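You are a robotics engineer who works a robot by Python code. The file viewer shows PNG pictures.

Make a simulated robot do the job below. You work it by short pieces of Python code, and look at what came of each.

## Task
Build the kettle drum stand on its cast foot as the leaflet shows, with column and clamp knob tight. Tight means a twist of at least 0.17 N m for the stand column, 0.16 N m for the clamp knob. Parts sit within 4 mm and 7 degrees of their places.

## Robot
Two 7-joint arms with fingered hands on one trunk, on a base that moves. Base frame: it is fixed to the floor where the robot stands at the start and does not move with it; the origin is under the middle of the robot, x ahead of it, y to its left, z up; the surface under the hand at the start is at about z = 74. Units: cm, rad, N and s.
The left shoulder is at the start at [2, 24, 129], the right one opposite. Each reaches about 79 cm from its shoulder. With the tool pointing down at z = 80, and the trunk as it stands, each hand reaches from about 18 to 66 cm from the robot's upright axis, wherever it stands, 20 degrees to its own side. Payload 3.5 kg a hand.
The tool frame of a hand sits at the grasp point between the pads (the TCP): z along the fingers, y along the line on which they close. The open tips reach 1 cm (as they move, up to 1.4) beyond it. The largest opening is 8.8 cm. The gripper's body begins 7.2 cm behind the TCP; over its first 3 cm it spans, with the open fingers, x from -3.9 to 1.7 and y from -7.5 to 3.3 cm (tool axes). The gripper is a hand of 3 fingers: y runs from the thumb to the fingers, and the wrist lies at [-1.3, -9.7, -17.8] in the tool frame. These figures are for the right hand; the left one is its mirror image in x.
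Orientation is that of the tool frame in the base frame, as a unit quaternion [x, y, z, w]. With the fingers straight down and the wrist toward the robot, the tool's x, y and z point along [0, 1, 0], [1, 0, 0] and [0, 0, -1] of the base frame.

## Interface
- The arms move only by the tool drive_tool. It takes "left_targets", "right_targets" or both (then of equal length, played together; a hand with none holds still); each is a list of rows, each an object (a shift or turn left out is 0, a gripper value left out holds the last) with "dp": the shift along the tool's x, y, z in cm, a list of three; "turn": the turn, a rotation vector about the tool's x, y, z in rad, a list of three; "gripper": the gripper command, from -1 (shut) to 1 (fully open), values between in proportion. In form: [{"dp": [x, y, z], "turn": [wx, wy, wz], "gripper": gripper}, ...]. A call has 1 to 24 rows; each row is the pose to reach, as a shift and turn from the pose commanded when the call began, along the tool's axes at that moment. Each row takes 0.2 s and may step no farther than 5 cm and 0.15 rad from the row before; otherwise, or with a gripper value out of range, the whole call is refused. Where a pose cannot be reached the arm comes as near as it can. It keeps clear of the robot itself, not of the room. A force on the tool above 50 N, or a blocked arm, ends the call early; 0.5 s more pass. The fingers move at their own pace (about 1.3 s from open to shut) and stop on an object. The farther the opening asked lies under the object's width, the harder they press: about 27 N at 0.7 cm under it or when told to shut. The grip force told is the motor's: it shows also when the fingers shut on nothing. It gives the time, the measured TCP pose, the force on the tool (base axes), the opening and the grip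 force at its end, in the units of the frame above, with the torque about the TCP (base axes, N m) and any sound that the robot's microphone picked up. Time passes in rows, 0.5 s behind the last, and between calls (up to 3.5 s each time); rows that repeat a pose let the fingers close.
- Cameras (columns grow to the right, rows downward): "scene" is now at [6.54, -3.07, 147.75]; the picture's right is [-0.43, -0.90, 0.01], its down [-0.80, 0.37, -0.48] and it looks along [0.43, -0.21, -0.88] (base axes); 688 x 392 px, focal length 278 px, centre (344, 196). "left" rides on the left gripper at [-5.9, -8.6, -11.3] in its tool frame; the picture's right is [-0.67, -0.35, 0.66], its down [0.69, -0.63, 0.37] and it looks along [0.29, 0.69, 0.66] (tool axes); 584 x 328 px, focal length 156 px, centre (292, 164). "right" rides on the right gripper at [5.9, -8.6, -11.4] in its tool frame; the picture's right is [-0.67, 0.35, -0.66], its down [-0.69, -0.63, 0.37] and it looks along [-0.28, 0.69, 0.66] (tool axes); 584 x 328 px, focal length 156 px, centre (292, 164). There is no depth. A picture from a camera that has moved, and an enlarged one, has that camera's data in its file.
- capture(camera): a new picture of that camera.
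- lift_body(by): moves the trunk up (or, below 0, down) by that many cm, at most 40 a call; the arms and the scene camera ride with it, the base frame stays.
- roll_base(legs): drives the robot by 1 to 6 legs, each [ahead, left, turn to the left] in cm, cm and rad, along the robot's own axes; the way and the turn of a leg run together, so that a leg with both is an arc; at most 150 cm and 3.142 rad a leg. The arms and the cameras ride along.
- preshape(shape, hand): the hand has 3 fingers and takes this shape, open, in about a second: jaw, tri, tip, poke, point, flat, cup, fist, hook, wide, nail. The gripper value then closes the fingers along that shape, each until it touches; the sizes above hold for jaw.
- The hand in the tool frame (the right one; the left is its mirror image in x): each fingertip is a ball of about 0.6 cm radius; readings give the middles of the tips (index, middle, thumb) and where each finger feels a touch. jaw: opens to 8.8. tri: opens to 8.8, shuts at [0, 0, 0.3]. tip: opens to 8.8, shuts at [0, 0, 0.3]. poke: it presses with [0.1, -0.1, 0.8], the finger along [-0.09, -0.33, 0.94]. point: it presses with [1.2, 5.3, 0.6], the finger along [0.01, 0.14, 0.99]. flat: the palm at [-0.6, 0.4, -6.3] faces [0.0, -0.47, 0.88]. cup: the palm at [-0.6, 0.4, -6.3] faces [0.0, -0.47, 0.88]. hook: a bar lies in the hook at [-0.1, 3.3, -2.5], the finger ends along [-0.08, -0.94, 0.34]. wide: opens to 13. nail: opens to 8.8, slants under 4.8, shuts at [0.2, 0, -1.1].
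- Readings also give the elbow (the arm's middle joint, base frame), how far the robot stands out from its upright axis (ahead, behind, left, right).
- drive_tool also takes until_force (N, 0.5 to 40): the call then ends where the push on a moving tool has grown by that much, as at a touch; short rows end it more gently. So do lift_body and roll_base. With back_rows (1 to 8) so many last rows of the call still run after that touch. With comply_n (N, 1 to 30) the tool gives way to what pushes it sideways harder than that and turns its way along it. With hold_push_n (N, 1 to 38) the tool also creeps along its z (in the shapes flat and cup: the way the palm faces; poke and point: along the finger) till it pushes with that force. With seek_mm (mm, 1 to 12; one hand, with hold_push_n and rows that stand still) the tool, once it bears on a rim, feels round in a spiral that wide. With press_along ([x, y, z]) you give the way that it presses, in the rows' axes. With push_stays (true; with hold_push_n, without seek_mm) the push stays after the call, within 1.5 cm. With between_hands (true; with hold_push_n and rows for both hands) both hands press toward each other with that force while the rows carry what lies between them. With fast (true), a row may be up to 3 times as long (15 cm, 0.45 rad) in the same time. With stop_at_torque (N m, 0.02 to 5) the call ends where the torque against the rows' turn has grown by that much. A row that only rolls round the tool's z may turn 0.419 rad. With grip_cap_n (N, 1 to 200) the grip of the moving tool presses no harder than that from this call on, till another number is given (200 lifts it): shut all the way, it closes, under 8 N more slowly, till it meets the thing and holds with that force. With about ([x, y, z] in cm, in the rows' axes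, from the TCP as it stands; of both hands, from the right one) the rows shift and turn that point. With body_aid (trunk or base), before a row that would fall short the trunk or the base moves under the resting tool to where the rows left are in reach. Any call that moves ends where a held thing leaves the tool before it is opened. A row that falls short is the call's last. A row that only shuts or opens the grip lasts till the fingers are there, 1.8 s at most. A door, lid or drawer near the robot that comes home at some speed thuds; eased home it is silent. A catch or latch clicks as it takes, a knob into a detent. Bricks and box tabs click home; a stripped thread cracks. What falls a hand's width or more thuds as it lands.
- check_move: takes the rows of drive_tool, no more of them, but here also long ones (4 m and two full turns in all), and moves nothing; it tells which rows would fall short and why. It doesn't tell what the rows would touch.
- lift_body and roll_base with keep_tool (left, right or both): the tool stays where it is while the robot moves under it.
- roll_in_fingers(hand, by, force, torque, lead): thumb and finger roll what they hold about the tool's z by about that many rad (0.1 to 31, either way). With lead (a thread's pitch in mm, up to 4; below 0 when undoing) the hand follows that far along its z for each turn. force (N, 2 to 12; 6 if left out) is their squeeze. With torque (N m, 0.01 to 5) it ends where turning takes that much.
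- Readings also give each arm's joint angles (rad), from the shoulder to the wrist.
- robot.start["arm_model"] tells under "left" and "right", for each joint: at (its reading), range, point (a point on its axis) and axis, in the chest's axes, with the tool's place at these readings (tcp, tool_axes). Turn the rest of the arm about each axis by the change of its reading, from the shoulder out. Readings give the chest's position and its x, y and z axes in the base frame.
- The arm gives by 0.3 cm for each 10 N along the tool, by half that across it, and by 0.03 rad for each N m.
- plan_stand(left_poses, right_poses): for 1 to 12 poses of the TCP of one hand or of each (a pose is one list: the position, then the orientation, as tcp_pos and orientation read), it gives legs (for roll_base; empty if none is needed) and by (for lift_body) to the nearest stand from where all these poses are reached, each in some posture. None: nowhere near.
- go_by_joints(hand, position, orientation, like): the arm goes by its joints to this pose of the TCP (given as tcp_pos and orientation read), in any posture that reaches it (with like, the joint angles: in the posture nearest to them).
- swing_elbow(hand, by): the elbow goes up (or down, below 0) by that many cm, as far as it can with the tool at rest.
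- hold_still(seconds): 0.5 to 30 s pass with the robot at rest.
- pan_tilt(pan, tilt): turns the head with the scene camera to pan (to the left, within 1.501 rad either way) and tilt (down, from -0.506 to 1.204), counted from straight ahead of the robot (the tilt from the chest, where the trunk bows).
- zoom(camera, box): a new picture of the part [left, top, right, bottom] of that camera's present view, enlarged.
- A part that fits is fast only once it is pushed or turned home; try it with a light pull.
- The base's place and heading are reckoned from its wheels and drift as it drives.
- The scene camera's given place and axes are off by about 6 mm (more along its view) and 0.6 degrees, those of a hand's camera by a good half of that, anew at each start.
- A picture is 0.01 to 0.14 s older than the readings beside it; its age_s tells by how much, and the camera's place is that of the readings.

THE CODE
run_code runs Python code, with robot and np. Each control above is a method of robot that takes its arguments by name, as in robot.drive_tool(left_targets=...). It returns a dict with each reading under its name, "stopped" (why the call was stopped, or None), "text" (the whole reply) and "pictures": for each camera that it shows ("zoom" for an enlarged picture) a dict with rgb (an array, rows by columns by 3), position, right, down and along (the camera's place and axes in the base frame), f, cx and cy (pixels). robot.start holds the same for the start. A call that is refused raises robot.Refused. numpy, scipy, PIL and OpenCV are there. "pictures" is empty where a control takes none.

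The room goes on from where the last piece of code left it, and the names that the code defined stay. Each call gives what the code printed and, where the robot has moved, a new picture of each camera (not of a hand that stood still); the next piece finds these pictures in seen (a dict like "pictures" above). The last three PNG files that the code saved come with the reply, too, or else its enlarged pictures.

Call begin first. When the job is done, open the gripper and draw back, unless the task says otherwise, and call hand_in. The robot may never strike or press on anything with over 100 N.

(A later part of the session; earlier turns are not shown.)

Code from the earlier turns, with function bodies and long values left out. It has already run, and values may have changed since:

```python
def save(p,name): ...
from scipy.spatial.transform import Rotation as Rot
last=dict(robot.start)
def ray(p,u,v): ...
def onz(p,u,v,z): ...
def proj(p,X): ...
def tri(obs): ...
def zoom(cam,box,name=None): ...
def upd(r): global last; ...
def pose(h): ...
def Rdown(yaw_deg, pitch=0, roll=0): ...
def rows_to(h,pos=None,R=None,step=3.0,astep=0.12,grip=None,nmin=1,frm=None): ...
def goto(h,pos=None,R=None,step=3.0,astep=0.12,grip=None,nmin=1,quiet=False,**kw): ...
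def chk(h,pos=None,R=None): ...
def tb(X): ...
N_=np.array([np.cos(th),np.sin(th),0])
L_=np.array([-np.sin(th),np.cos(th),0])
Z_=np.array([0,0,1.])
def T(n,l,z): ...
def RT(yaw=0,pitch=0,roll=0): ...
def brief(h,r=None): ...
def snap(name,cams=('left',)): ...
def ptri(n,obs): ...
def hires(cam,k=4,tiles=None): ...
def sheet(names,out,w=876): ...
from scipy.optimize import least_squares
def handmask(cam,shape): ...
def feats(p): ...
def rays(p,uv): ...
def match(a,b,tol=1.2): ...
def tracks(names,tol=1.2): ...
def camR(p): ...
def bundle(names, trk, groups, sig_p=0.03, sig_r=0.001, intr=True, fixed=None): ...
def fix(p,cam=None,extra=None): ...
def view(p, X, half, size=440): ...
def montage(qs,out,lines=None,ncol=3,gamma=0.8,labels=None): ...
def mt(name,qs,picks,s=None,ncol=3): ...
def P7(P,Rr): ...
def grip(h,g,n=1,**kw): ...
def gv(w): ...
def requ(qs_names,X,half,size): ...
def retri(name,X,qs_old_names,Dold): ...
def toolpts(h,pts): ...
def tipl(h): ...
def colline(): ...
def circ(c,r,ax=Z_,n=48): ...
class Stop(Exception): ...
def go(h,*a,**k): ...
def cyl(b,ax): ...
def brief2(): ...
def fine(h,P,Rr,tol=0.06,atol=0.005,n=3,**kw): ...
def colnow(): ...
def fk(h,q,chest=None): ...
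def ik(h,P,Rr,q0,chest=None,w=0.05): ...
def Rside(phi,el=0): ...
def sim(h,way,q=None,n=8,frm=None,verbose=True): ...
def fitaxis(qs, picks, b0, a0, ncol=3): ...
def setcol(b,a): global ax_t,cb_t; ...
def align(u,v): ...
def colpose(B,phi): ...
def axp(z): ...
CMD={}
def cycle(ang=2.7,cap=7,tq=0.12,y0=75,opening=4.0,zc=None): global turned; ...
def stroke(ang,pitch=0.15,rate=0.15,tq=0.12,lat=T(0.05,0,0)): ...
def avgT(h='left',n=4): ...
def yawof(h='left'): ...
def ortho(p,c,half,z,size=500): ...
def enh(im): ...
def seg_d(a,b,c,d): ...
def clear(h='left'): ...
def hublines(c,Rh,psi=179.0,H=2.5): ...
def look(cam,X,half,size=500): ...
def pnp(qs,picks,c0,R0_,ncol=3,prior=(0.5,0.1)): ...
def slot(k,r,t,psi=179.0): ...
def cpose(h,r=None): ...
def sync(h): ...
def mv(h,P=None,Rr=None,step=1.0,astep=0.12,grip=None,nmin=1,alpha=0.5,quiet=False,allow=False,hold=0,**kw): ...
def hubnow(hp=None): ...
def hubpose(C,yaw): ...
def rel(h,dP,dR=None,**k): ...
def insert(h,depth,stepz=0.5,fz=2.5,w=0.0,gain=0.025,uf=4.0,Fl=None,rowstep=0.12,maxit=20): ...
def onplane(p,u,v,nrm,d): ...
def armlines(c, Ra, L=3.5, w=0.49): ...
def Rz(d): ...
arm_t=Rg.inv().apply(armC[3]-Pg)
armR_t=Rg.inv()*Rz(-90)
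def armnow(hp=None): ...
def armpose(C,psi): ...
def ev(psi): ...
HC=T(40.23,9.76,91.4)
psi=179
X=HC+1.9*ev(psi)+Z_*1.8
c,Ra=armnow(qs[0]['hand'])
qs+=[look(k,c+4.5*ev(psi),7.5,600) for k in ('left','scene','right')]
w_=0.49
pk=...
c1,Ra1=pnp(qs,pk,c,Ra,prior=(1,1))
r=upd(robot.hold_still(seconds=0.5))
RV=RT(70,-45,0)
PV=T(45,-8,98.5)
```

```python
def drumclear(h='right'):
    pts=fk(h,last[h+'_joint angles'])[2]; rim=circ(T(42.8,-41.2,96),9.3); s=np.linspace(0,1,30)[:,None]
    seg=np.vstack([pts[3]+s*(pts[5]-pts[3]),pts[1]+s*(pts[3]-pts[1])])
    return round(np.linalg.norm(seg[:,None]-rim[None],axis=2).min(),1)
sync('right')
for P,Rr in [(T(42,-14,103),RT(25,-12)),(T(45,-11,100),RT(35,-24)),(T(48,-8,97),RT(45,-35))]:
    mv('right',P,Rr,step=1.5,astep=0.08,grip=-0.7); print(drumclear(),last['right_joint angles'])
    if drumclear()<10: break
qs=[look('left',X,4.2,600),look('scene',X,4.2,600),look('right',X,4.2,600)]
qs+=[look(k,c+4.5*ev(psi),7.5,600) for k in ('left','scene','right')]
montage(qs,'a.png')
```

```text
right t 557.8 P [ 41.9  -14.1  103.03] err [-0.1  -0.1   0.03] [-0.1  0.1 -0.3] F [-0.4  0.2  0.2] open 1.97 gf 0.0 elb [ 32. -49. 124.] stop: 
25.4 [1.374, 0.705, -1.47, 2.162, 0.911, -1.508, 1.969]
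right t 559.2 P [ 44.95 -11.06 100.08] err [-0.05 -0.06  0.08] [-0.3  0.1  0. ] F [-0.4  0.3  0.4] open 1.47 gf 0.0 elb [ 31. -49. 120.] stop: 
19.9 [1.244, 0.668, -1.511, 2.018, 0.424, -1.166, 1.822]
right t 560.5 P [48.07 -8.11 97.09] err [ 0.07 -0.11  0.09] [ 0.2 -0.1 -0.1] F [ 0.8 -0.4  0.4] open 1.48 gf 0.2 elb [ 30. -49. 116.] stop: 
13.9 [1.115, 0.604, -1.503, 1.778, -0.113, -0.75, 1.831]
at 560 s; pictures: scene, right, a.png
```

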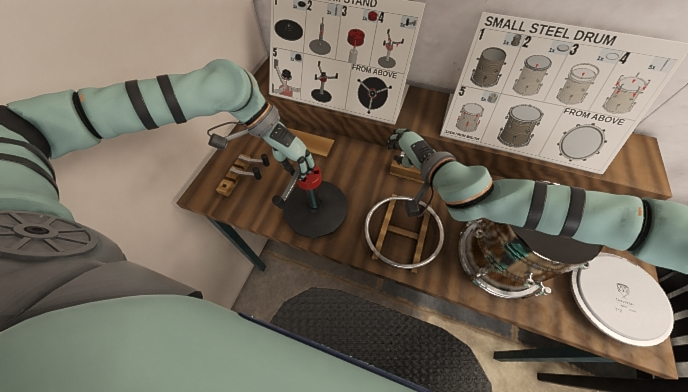

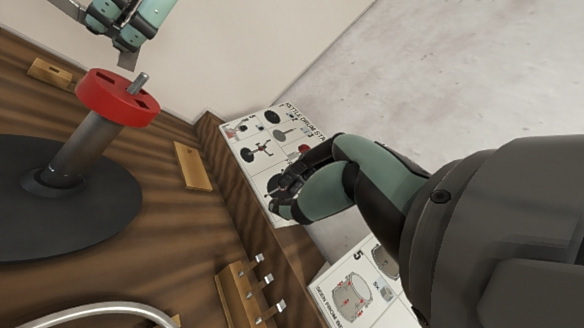

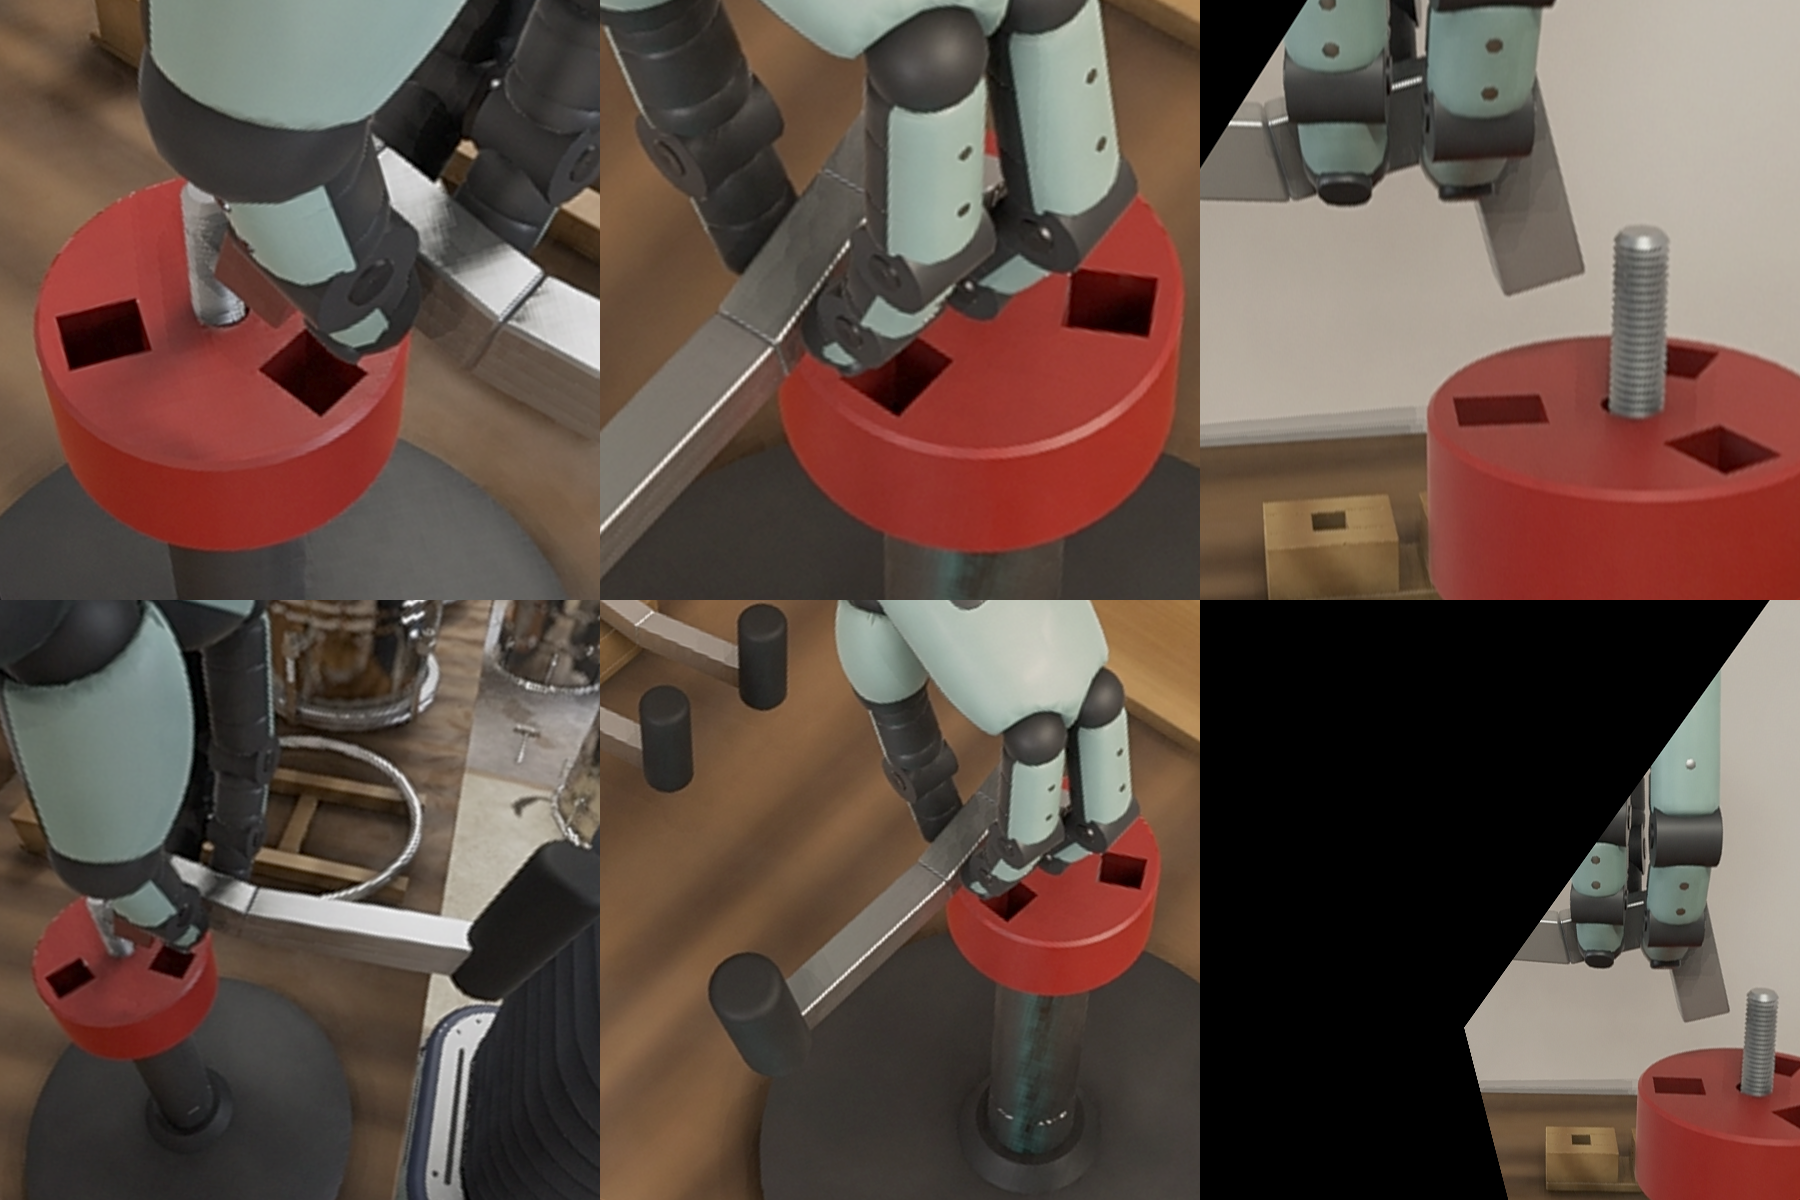

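```python
AMOD=dict(L=3.2,a=0.58,w=0.48,padz=4.35,padu=9.2)
def apt(name,M):
    L,a,w=M['L'],M['a'],M['w']
    k,s=name[:-1],(1 if name[-1]=='+' else -1)
    return {'bi':[-a,s*w,-L],'bo':[a,s*w,-L],'ti':[-.6,s*.49,0],'l1':[.6,s*.49,0],'l2':[2.98,s*.49,0],'l2b':[2.98,s*.49,-1.08],'pad':[M['padu'],0,M['padz']]}[k]
def jointfit(qs,hubp,armp,c0,Ra0,psi0,free=(),ncol=3,sigc=0.07):
    S_=qs[0]['rgb'].shape[0]
    def ob(u,v): i=int(v//S_)*ncol+int(u//S_); return (i%3,*ray(qs[i],u%S_+.5,v%S_+.5))
    H=[(*ob(u,v),m) for u,v,*m in hubp]; Aa=[(*ob(u,v),m) for u,v,m in armp]
    def f(x):
        M=dict(AMOD); 
        for j,k in enumerate(free): M[k]+=x[16+j]
        Rr=Rot.from_rotvec(x[3:6])*Ra0; dc=x[7:16].reshape(3,3); out=[]
        for i,o,d,(k,r,t) in H: out.append(np.cross(HC+Rz(psi0+np.degrees(x[6])+120*k).apply([(1.27,2.53)[r],.535*t,0])-o-dc[i],d)/0.015)
        for i,o,d,m in Aa: out.append(np.cross(c0+x[:3]+Rr.apply(apt(m,M))-o-dc[i],d)/(0.015 if m[0]=='b' else 0.03 if m[0]!='p' else 0.05))
        return np.concatenate(out+[x[:3]/0.5,x[3:6]/0.15,x[6:7]/0.1,x[7:16]/sigc,x[16:]/0.2])
    s=least_squares(f,np.zeros(16+len(free)),loss='soft_l1',f_scale=2); x=s.x; sd=np.sqrt(np.diag(np.linalg.inv(s.jac.T@s.jac)))
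    for j,k in enumerate(free): AMOD[k]+=x[16+j]
    c1=c0+x[:3]; Ra1=Rot.from_rotvec(x[3:6])*Ra0; ps=psi0+np.degrees(x[6]); dc=x[7:16].reshape(3,3)
    tip=Rz(ps).inv().apply(c1+Ra1.apply([0,0,-AMOD['L']])-HC)-[1.9,0,0]
    print('res',np.linalg.norm(s.fun[:3*(len(H)+len(Aa))].reshape(-1,3),axis=1).round(1))
    print('psi %.1f'%ps,'tip rel slot (out,tan,up)',tip.round(3),'tilt xyz',np.degrees((Rz(ps).inv()*Ra1).as_rotvec()).round(1),'sd',sd[:3].round(2),np.degrees(sd[3:7]).round(1),{k:round(v,2) for k,v in AMOD.items()})
    print('cam shifts',dc.round(2).tolist())
    qs2=[dict(q,position=q['position']+dc[i%3]) for i,q in enumerate(qs)]
    return c1,Ra1,ps,dc,qs2
def armlines(c,Ra):
    M=AMOD; ll=[]; P=lambda *ns: c+Ra.apply([apt(n,M) for n in ns])
    for s in '+-': ll.append(P('bi'+s,'ti'+s,'l1'+s,'bo'+s,'bi'+s)); ll.append(P('l1'+s,'l2'+s,'l2b'+s))
    for k in ('bi','bo','l2'): ll.append(P(k+'+',k+'-'))
    ll.append(circ(P('pad+')[0],.8,Ra.apply([0,0,1]))); return ll
hubp=[(259,370,0,0,-1),(321,416,0,1,-1),(364,374,0,1,1),(151,347,2,0,1),(137,298,2,0,-1),(71,371,2,1,1),(56,318,2,1,-1),
(1074,269,1,0,1),(1157,278,1,1,1),(1151,337,1,1,-1),(1068,328,1,0,-1),(900,416,0,1,1),(952,359,0,0,1),
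(1453,426,0,1,1),(1548,423,0,0,1),(1455,397,0,1,-1),(1541,395,0,0,-1),(1665,442,1,0,-1),(1720,427,1,0,1),(1778,454,1,1,1),(1721,474,1,1,-1)]
armp=[(212,272,'bi-'),(279,328,'bo-'),(506,324,'l2-'),(546,277,'l2+'),(473,368,'l2b-'),(720,313,'l2-'),(778,344,'l2+'),(823,170,'l1-'),(748,984,'pad+'),(1507,296,'bo+'),(1585,273,'bi+'),(1268,124,'l2+'),(1287,200,'l2b+')]
c1,Ra1,psi1,dc,qs2=jointfit(qs,hubp,armp,c1,Ra1,179,free=('L','a','padz','padu'))
montage(qs2,'a.png',hublines(HC,Rz(0),psi1)[3:]+armlines(c1,Ra1))
```

```text
res [1.4 2.4 3.4 3.2 0.7 1.5 2.1 1.6 2.1 1.3 4.9 0.3 3.6 6.5 0.7 1.1 1.7 4.6 2.9 2.6 1.2 2.4 1.1 1.7 1.6 1.7 0.9 1.5 0.8 0.8 1.8 1.4 0.8 1.9]
psi 176.4 tip rel slot (out,tan,up) [-0.582 -0.298  1.968] tilt xyz [-2.3 15.4  3.7] sd [0.02 0.03 0.02] [0.6 0.4 0.4 0.2] {'L': np.float64(3.4), 'a': np.float64(0.59), 'w': 0.48, 'padz': np.float64(4.66), 'padu': np.float64(8.85)}
cam shifts [[0.23, 0.12, -0.07], [-0.03, 0.05, -0.02], [-0.04, -0.02, -0.07]]
at 560 s; pictures: a.png
```

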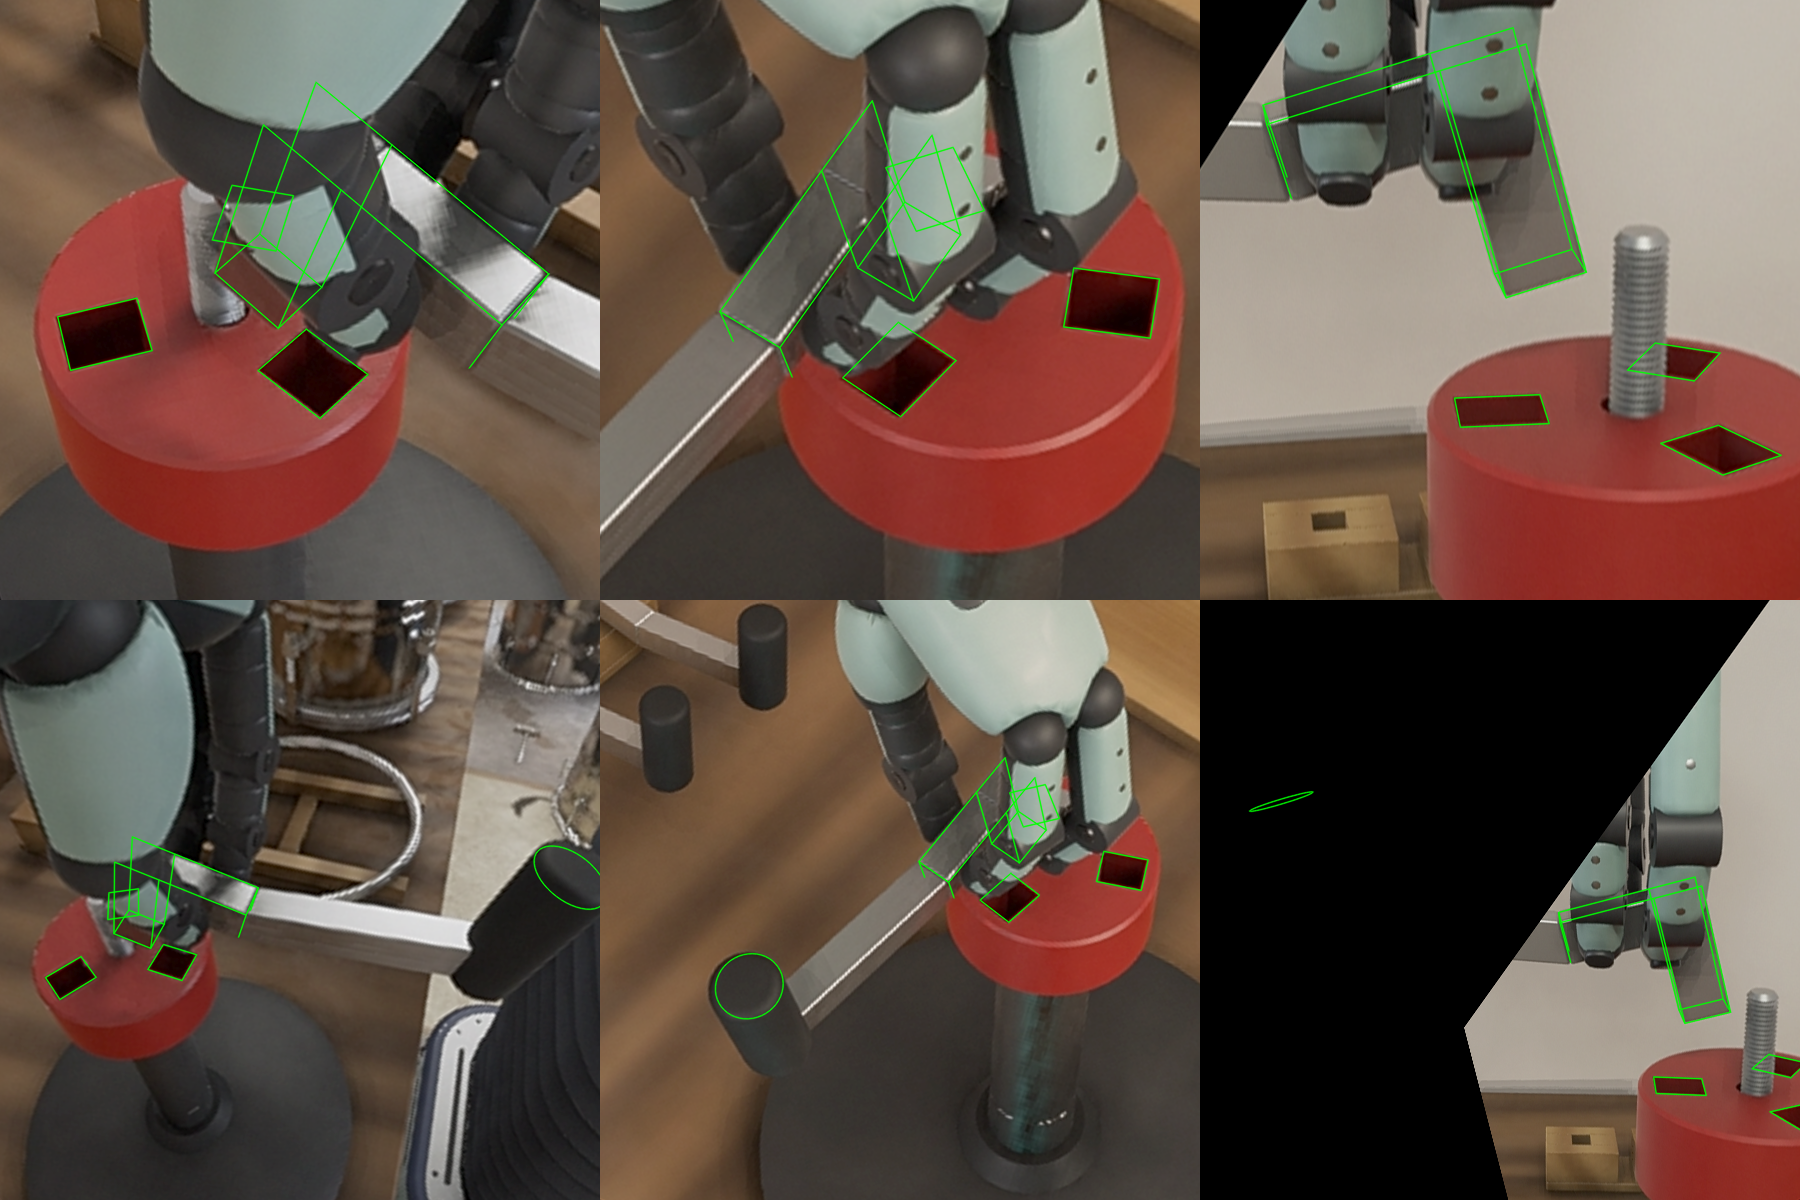

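```python
def correct(c1,Ra1,ps,up,Ptrue=None,step=0.3,astep=0.04,**k):
    Rd=Rz(ps); cd=HC+1.9*ev(ps)+Z_*(up+AMOD['L']); dR=Rd*Ra1.inv()
    Ptrue=CMD['left'][0] if Ptrue is None else Ptrue
    dP=cd+dR.apply(Ptrue-c1)-Ptrue
    rel('left',dP,dR,step=step,astep=astep,until_force=3,**k); return cd,Rd
def threeviews(ps,c,half=3.6):
    X=HC+1.9*ev(ps)+Z_*1.3
    return [look(k,X,half,600) for k in ('left','scene','right')]+[look(k,c+4.5*ev(ps)+Z_,7.5,600) for k in ('left','scene')]+[look('right',HC+1.9*ev(ps)+Z_*0.4,1.6,600)]
cd,Rd=correct(c1,Ra1,psi1,0.45,qs[0]['hand'][0]+dc[0])
qs=threeviews(psi1,cd); montage(qs,'a.png')
```

```text
left t 562.2 P [36.92  9.76 95.07] err [ 0.15 -0.06  0.09] [-0.  -0.3 -0.1] F [0.5 0.7 0. ] open 0.52 gf 10.6 elb [ 19.  33. 118.] stop:
at 562 s; pictures: scene, left, a.png
```

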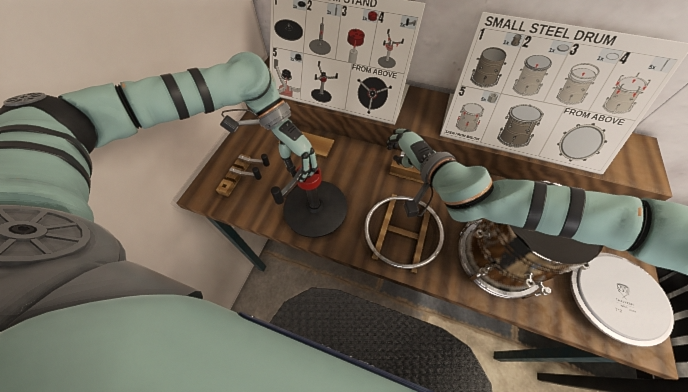

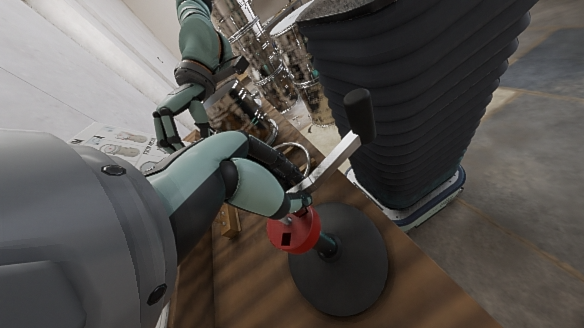

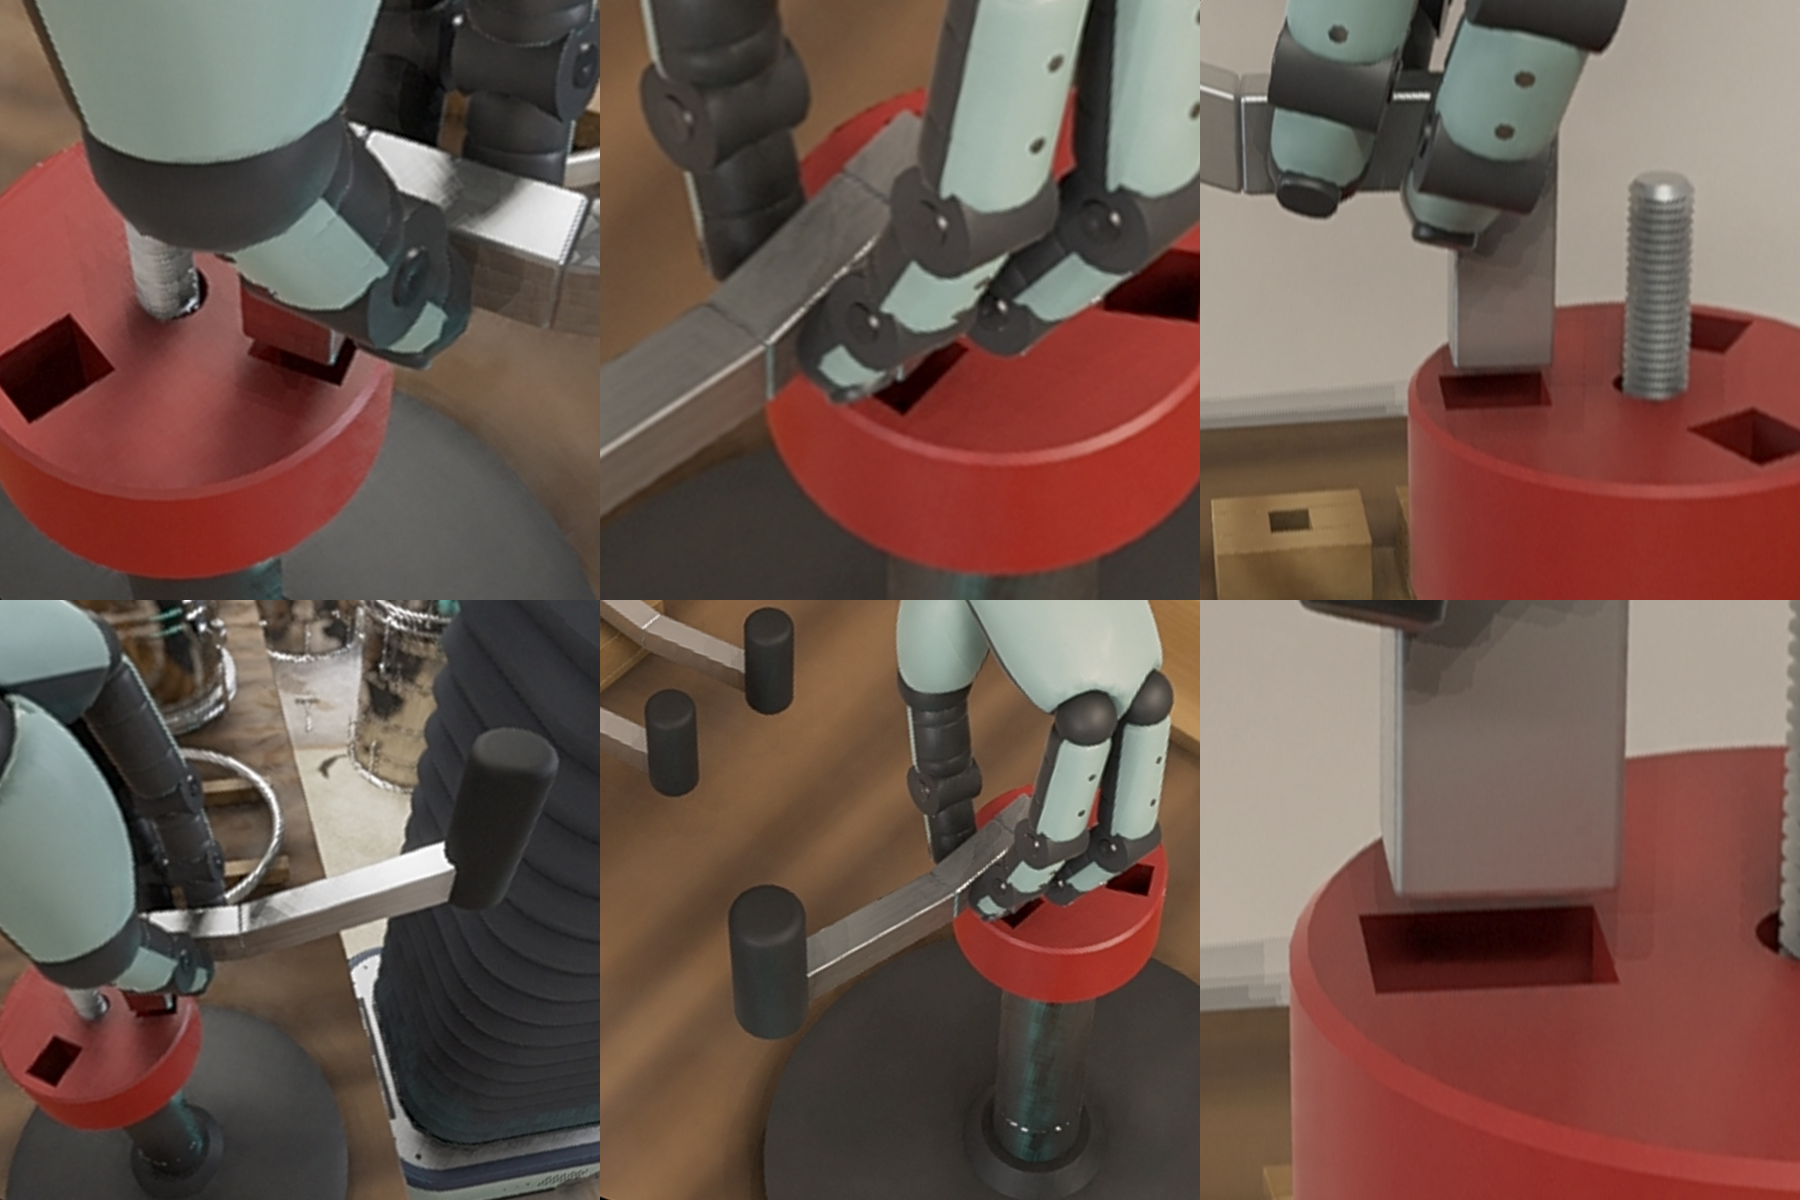

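```python
hubp=[(247,351,0,0,-1),(341,386,0,1,-1),(71,313,2,0,-1),(114,370,2,0,1),(29,423,2,1,1),
(906,416,0,1,1),(967,349,0,0,1),(1104,304,1,0,-1),
(1375,993,0,1,1),(1619,982,0,0,1),(1358,915,0,1,-1),(1594,906,0,0,-1)]
armp=[(244,334,'bi-'),(332,366,'bo-'),(566,262,'l2-'),(587,195,'l2+'),(550,326,'l2b-'),(508,751,'pad+'),(708,303,'l2-'),(769,345,'l2+'),(843,167,'l1-'),(767,909,'pad+'),(1396,897,'bo+'),(1619,890,'bi+'),(1241,100,'l2+'),(1244,192,'l2b+')]
c1,Ra1,psi1,dc,qs2=jointfit(qs,hubp,armp,cd,Rd,psi1)
montage(qs2,'a.png',hublines(HC,Rz(0),psi1)[3:]+armlines(c1,Ra1))
```

```text
res [2.  0.5 1.6 1.5 0.8 0.9 3.3 6.9 1.5 0.7 1.5 1.  0.5 0.5 1.3 1.6 0.8 1.2 1.9 1.2 1.6 2.7 0.7 0.5 0.7 1. ]
psi 176.7 tip rel slot (out,tan,up) [-0.062 -0.086  0.479] tilt xyz [-0.8 -0.3 -0.7] sd [0.02 0.03 0.01] [0.5 0.3 0.5 0.2] {'L': np.float64(3.4), 'a': np.float64(0.59), 'w': 0.48, 'padz': np.float64(4.66), 'padu': np.float64(8.85)}
cam shifts [[0.13, 0.17, -0.17], [-0.01, 0.05, -0.07], [0.04, -0.06, -0.11]]
at 562 s; pictures: a.png
```

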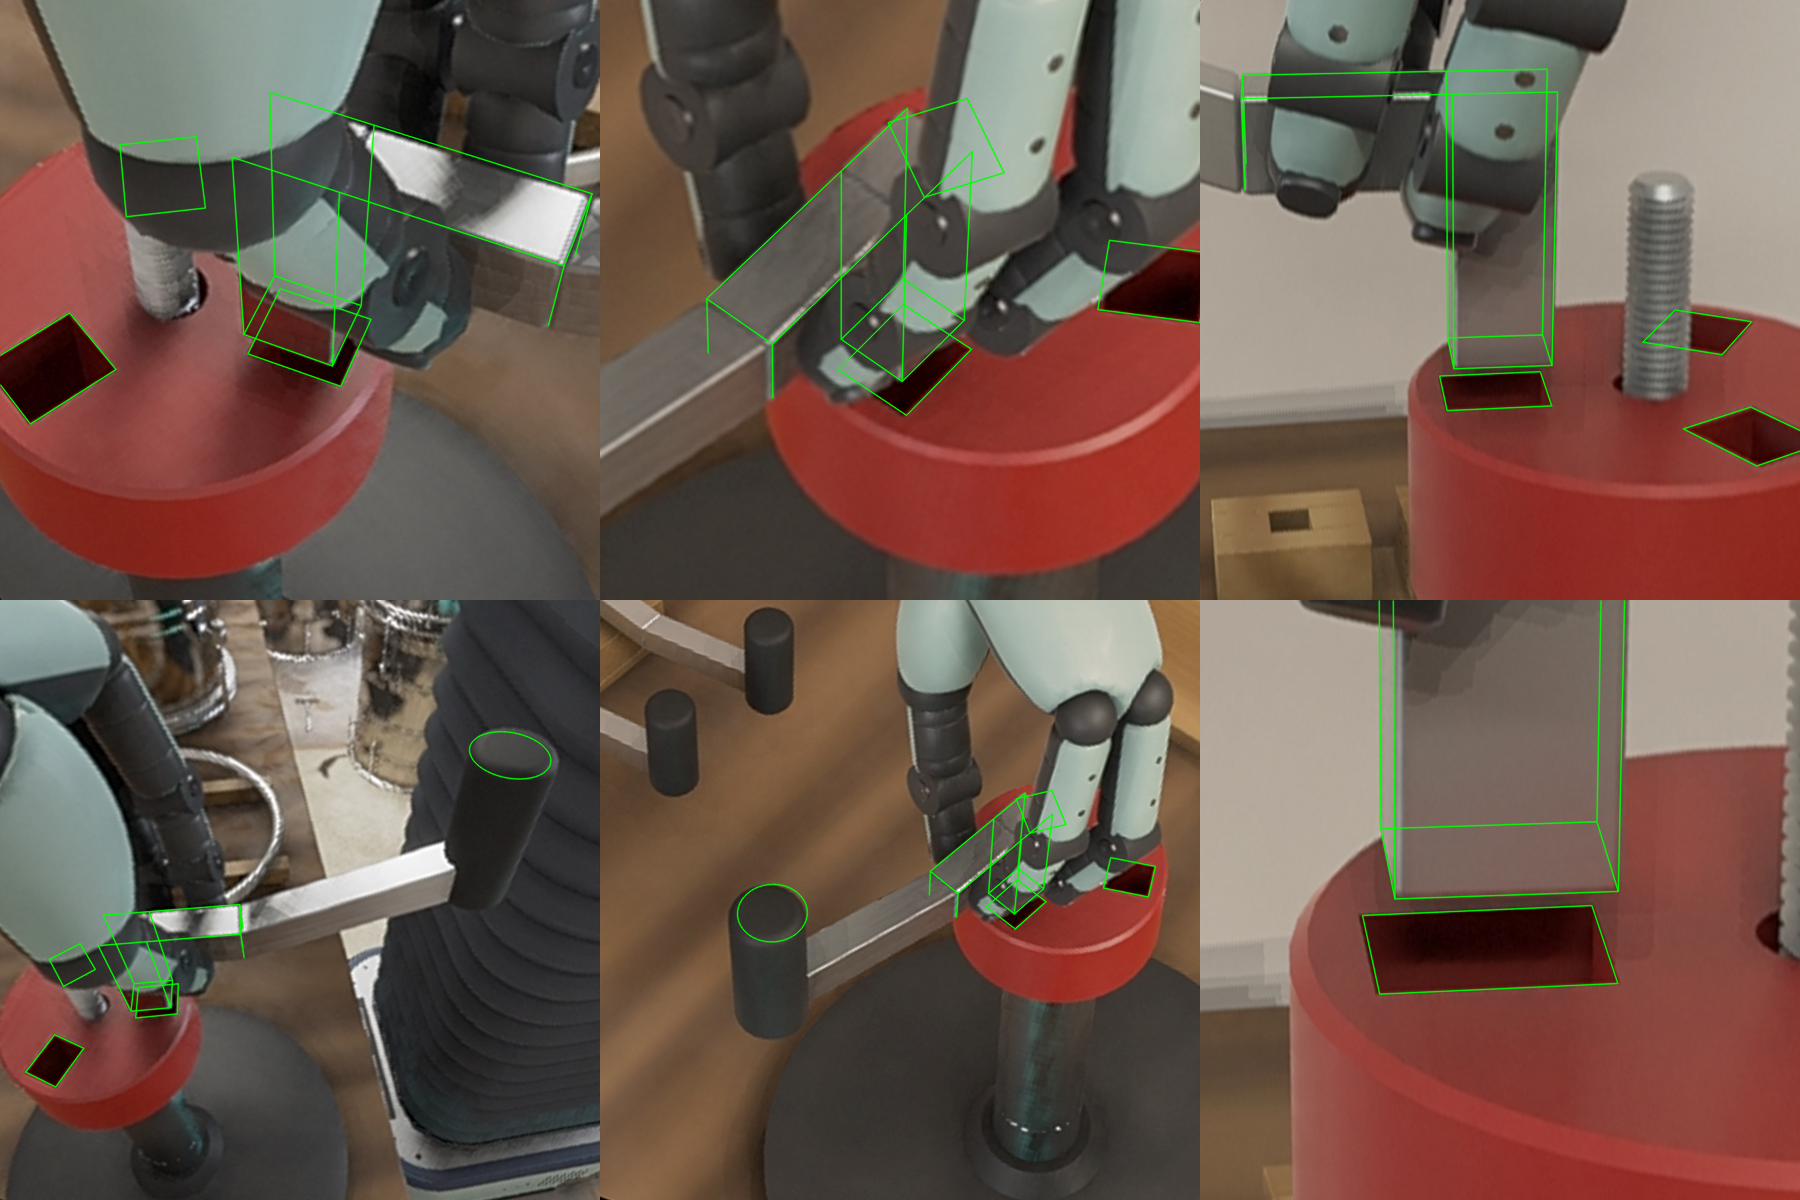

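```python
cd,Rd=correct(c1,Ra1,psi1,0.15,qs[0]['hand'][0]+dc[0],step=0.1)
Xs=HC+1.9*ev(psi1)+Z_*0.3
qA=[look('left',Xs,1.6,600),look('scene',Xs,1.6,600),look('right',Xs,1.6,600)]
montage(qA,'a.png')
```

```text
left t 563.5 P [36.74  9.81 94.5 ] err [ 0.05  0.05 -0.14] [ 0.2  0.2 -0.2] F [-0.4 -0.1  0.3] open 0.52 gf 9.9 elb [ 19.  34. 118.] stop:
at 563 s; pictures: scene, left, a.png
```

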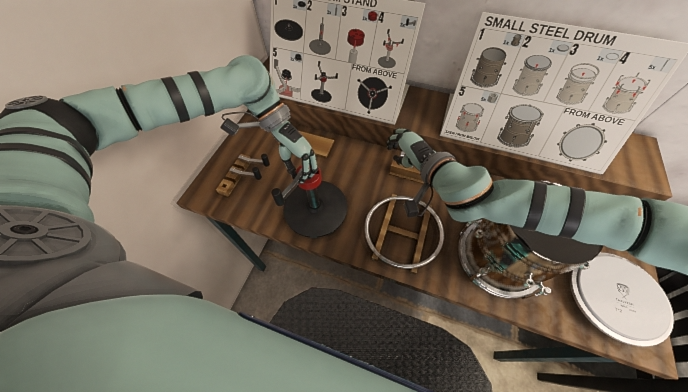

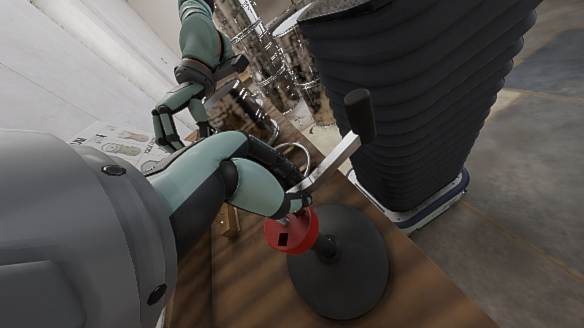

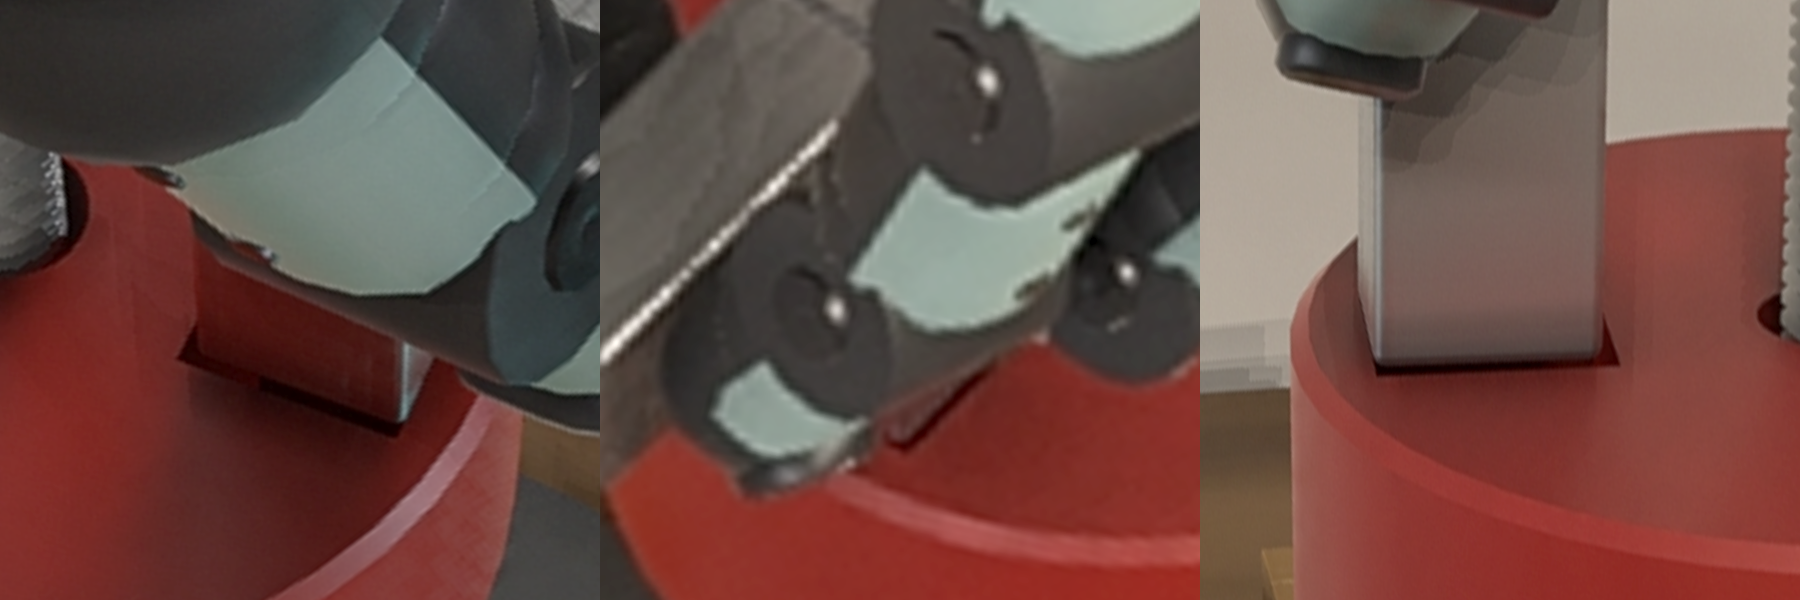

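```python
rel('left',-0.05*ev(psi1),step=0.1,nmin=2)
r=rel('left',-Z_*0.5,step=0.08,until_force=3,allow=True)
r=upd(robot.hold_still(seconds=0.6)); print(tb(r['left_mean force']))
qA=[look('left',Xs,2.4,600),look('scene',Xs,2.4,600),look('right',Xs+Z_*.8,2.4,600)]
montage(qA,'a.png')
```

```text
left t 563.9 P [36.74  9.82 94.51] err [-0.    0.06 -0.13] [ 0.2  0.1 -0.2] F [ 0.5 -0.9  0.3] open 0.52 gf 9.3 elb [ 19.  34. 118.] stop: 
left t 565.5 P [36.9   9.74 94.12] err [ 0.16 -0.02 -0.02] [ 0.1 -0.  -0.2] F [ 0.8 -0.1 -1.3] open 0.52 gf 10.1 elb [ 19.  34. 117.] stop: 
[ 0.237 -0.057 -0.48 ]
at 566 s; pictures: scene, left, a.png
```

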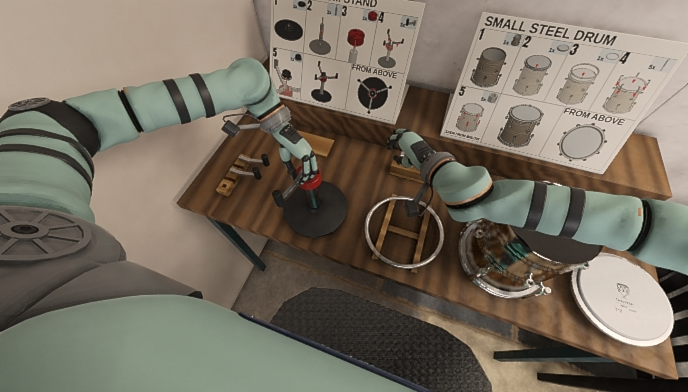

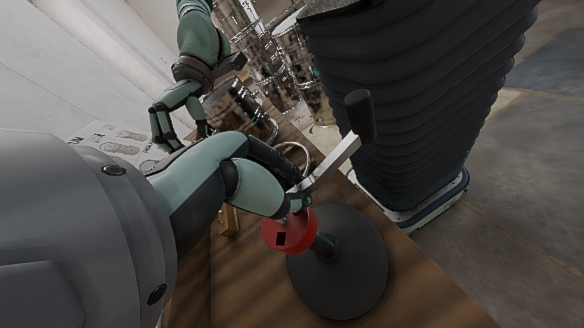

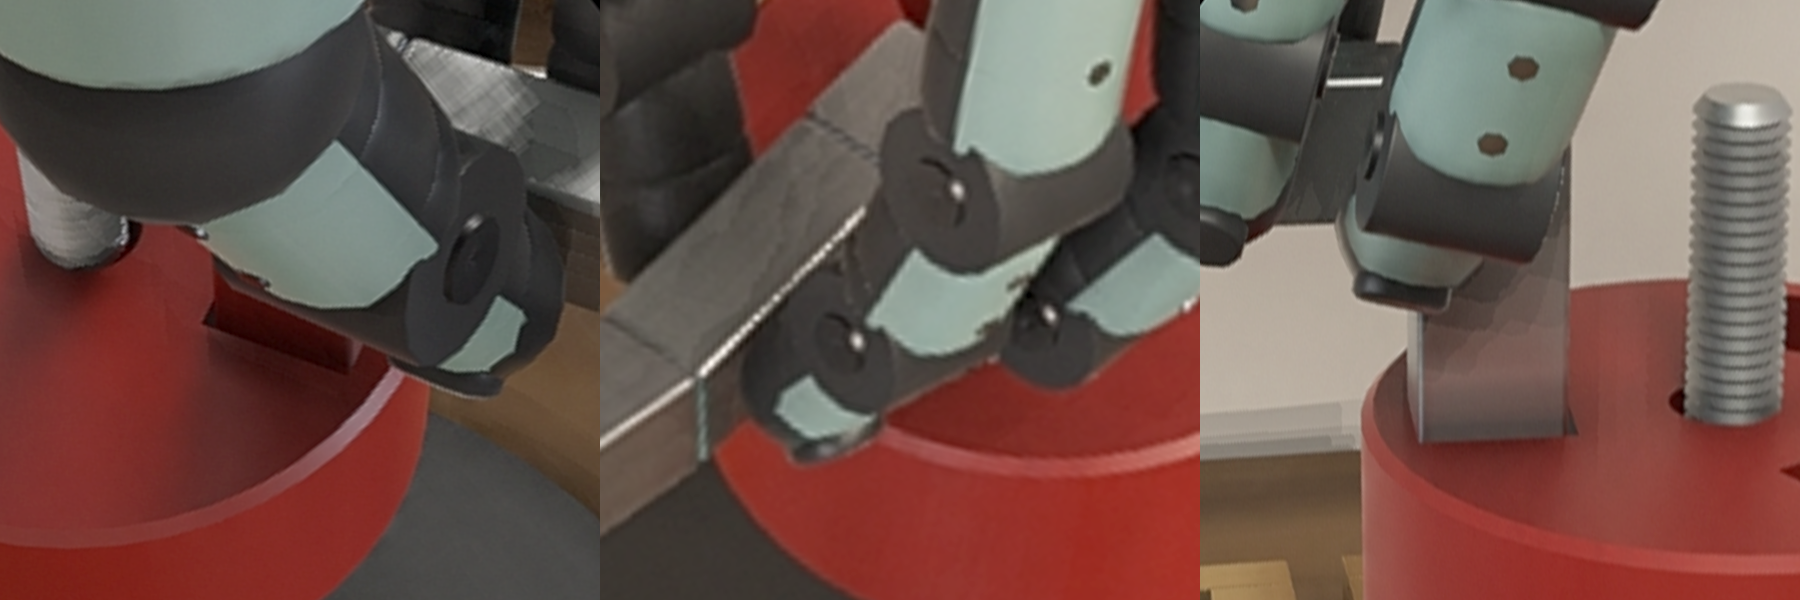

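```python
insert('left',1.9,stepz=0.4,fz=1.8,w=0.4,uf=3.5,rowstep=0.1,maxit=6)
qA=[look('left',Xs,3,600),look('scene',Xs,3,600),look('right',Xs+Z_*.8,3,600)]
montage(qA,'a.png')
```

```text
sunk 0.32 P [36.79  9.95 93.8 ] F [ 0.2 -0.1 -0.2] T [ 0.01 -0.05 -0.02] open 0.59
  sunk 0.87 P [36.59  9.91 93.26] F [ 0.3 -0.  -0.7] T [-0.02 -0.02 -0.01] open 0.62
  sunk 1.33 P [36.83  9.82 92.79] F [-0.3 -0.3 -0.5] T [0. 0. 0.] open 0.63
left t 573.4 P [36.81  9.76 92.76] err [0.07 0.01 0.21] [ 0.1  0.1 -0.2] F [-0.3  1.2  0.1] open 0.58 gf 10.1 elb [ 19.  33. 117.] stop: stopped in row 4 (left hand): the force on the tool changed by as much
  sunk 1.37 P [36.81  9.76 92.75] F [-0.5 -0.1  1. ] T [-0.03 -0.03 -0.01] open 0.58
left t 575.2 P [36.82  9.79 92.76] err [0.02 0.03 0.4 ] [-0.  -0.1  0. ] F [-0.7 -0.5  1.1] open 0.58 gf 10.6 elb [ 19.  33. 117.] stop: stopped in row 4 (left hand): the force on the tool changed by as much
  sunk 1.38 P [36.82  9.83 92.75] F [-0.7 -0.1  1.5] T [-0.01 -0.03 -0.03] open 0.58
at 576 s; pictures: scene, left, a.png
```

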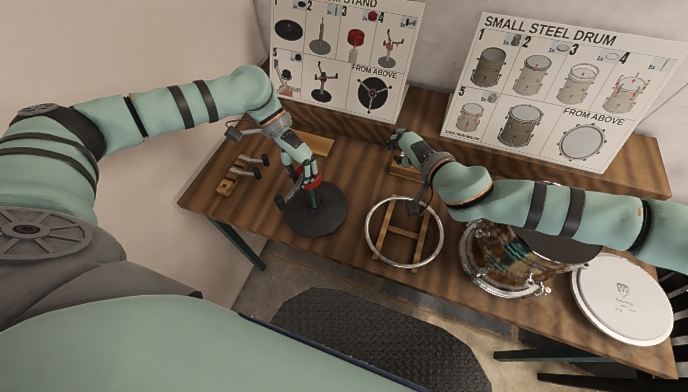

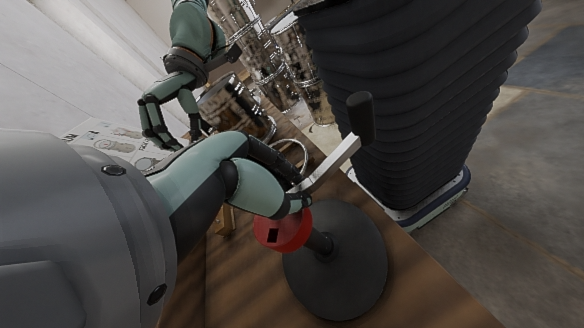

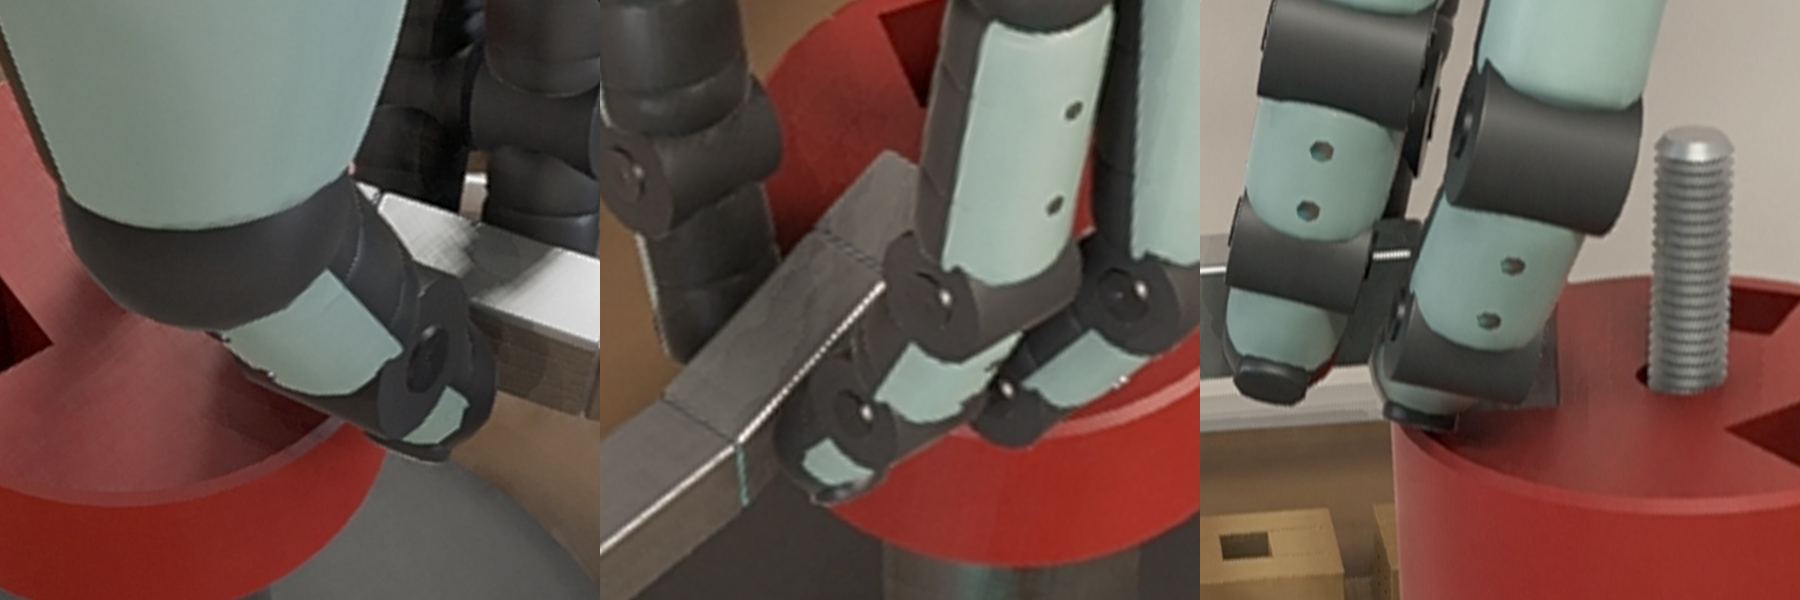

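```python
r=grip('left',gv(2.4)); 
rel('left',Z_*5,step=0.5,until_force=3)
qs=threeviews(psi1,HC+1.9*ev(psi1)+Z_*1.5); montage(qs,'a.png')
```

```text
left t 579.7 P [36.79  9.97 97.82] err [-0.03  0.19  0.06] [ 0.1  0.  -0. ] F [-0.1  0.8  0.1] open 2.49 gf 0.1 elb [ 19.  34. 119.] stop:
at 580 s; pictures: scene, left, a.png
```

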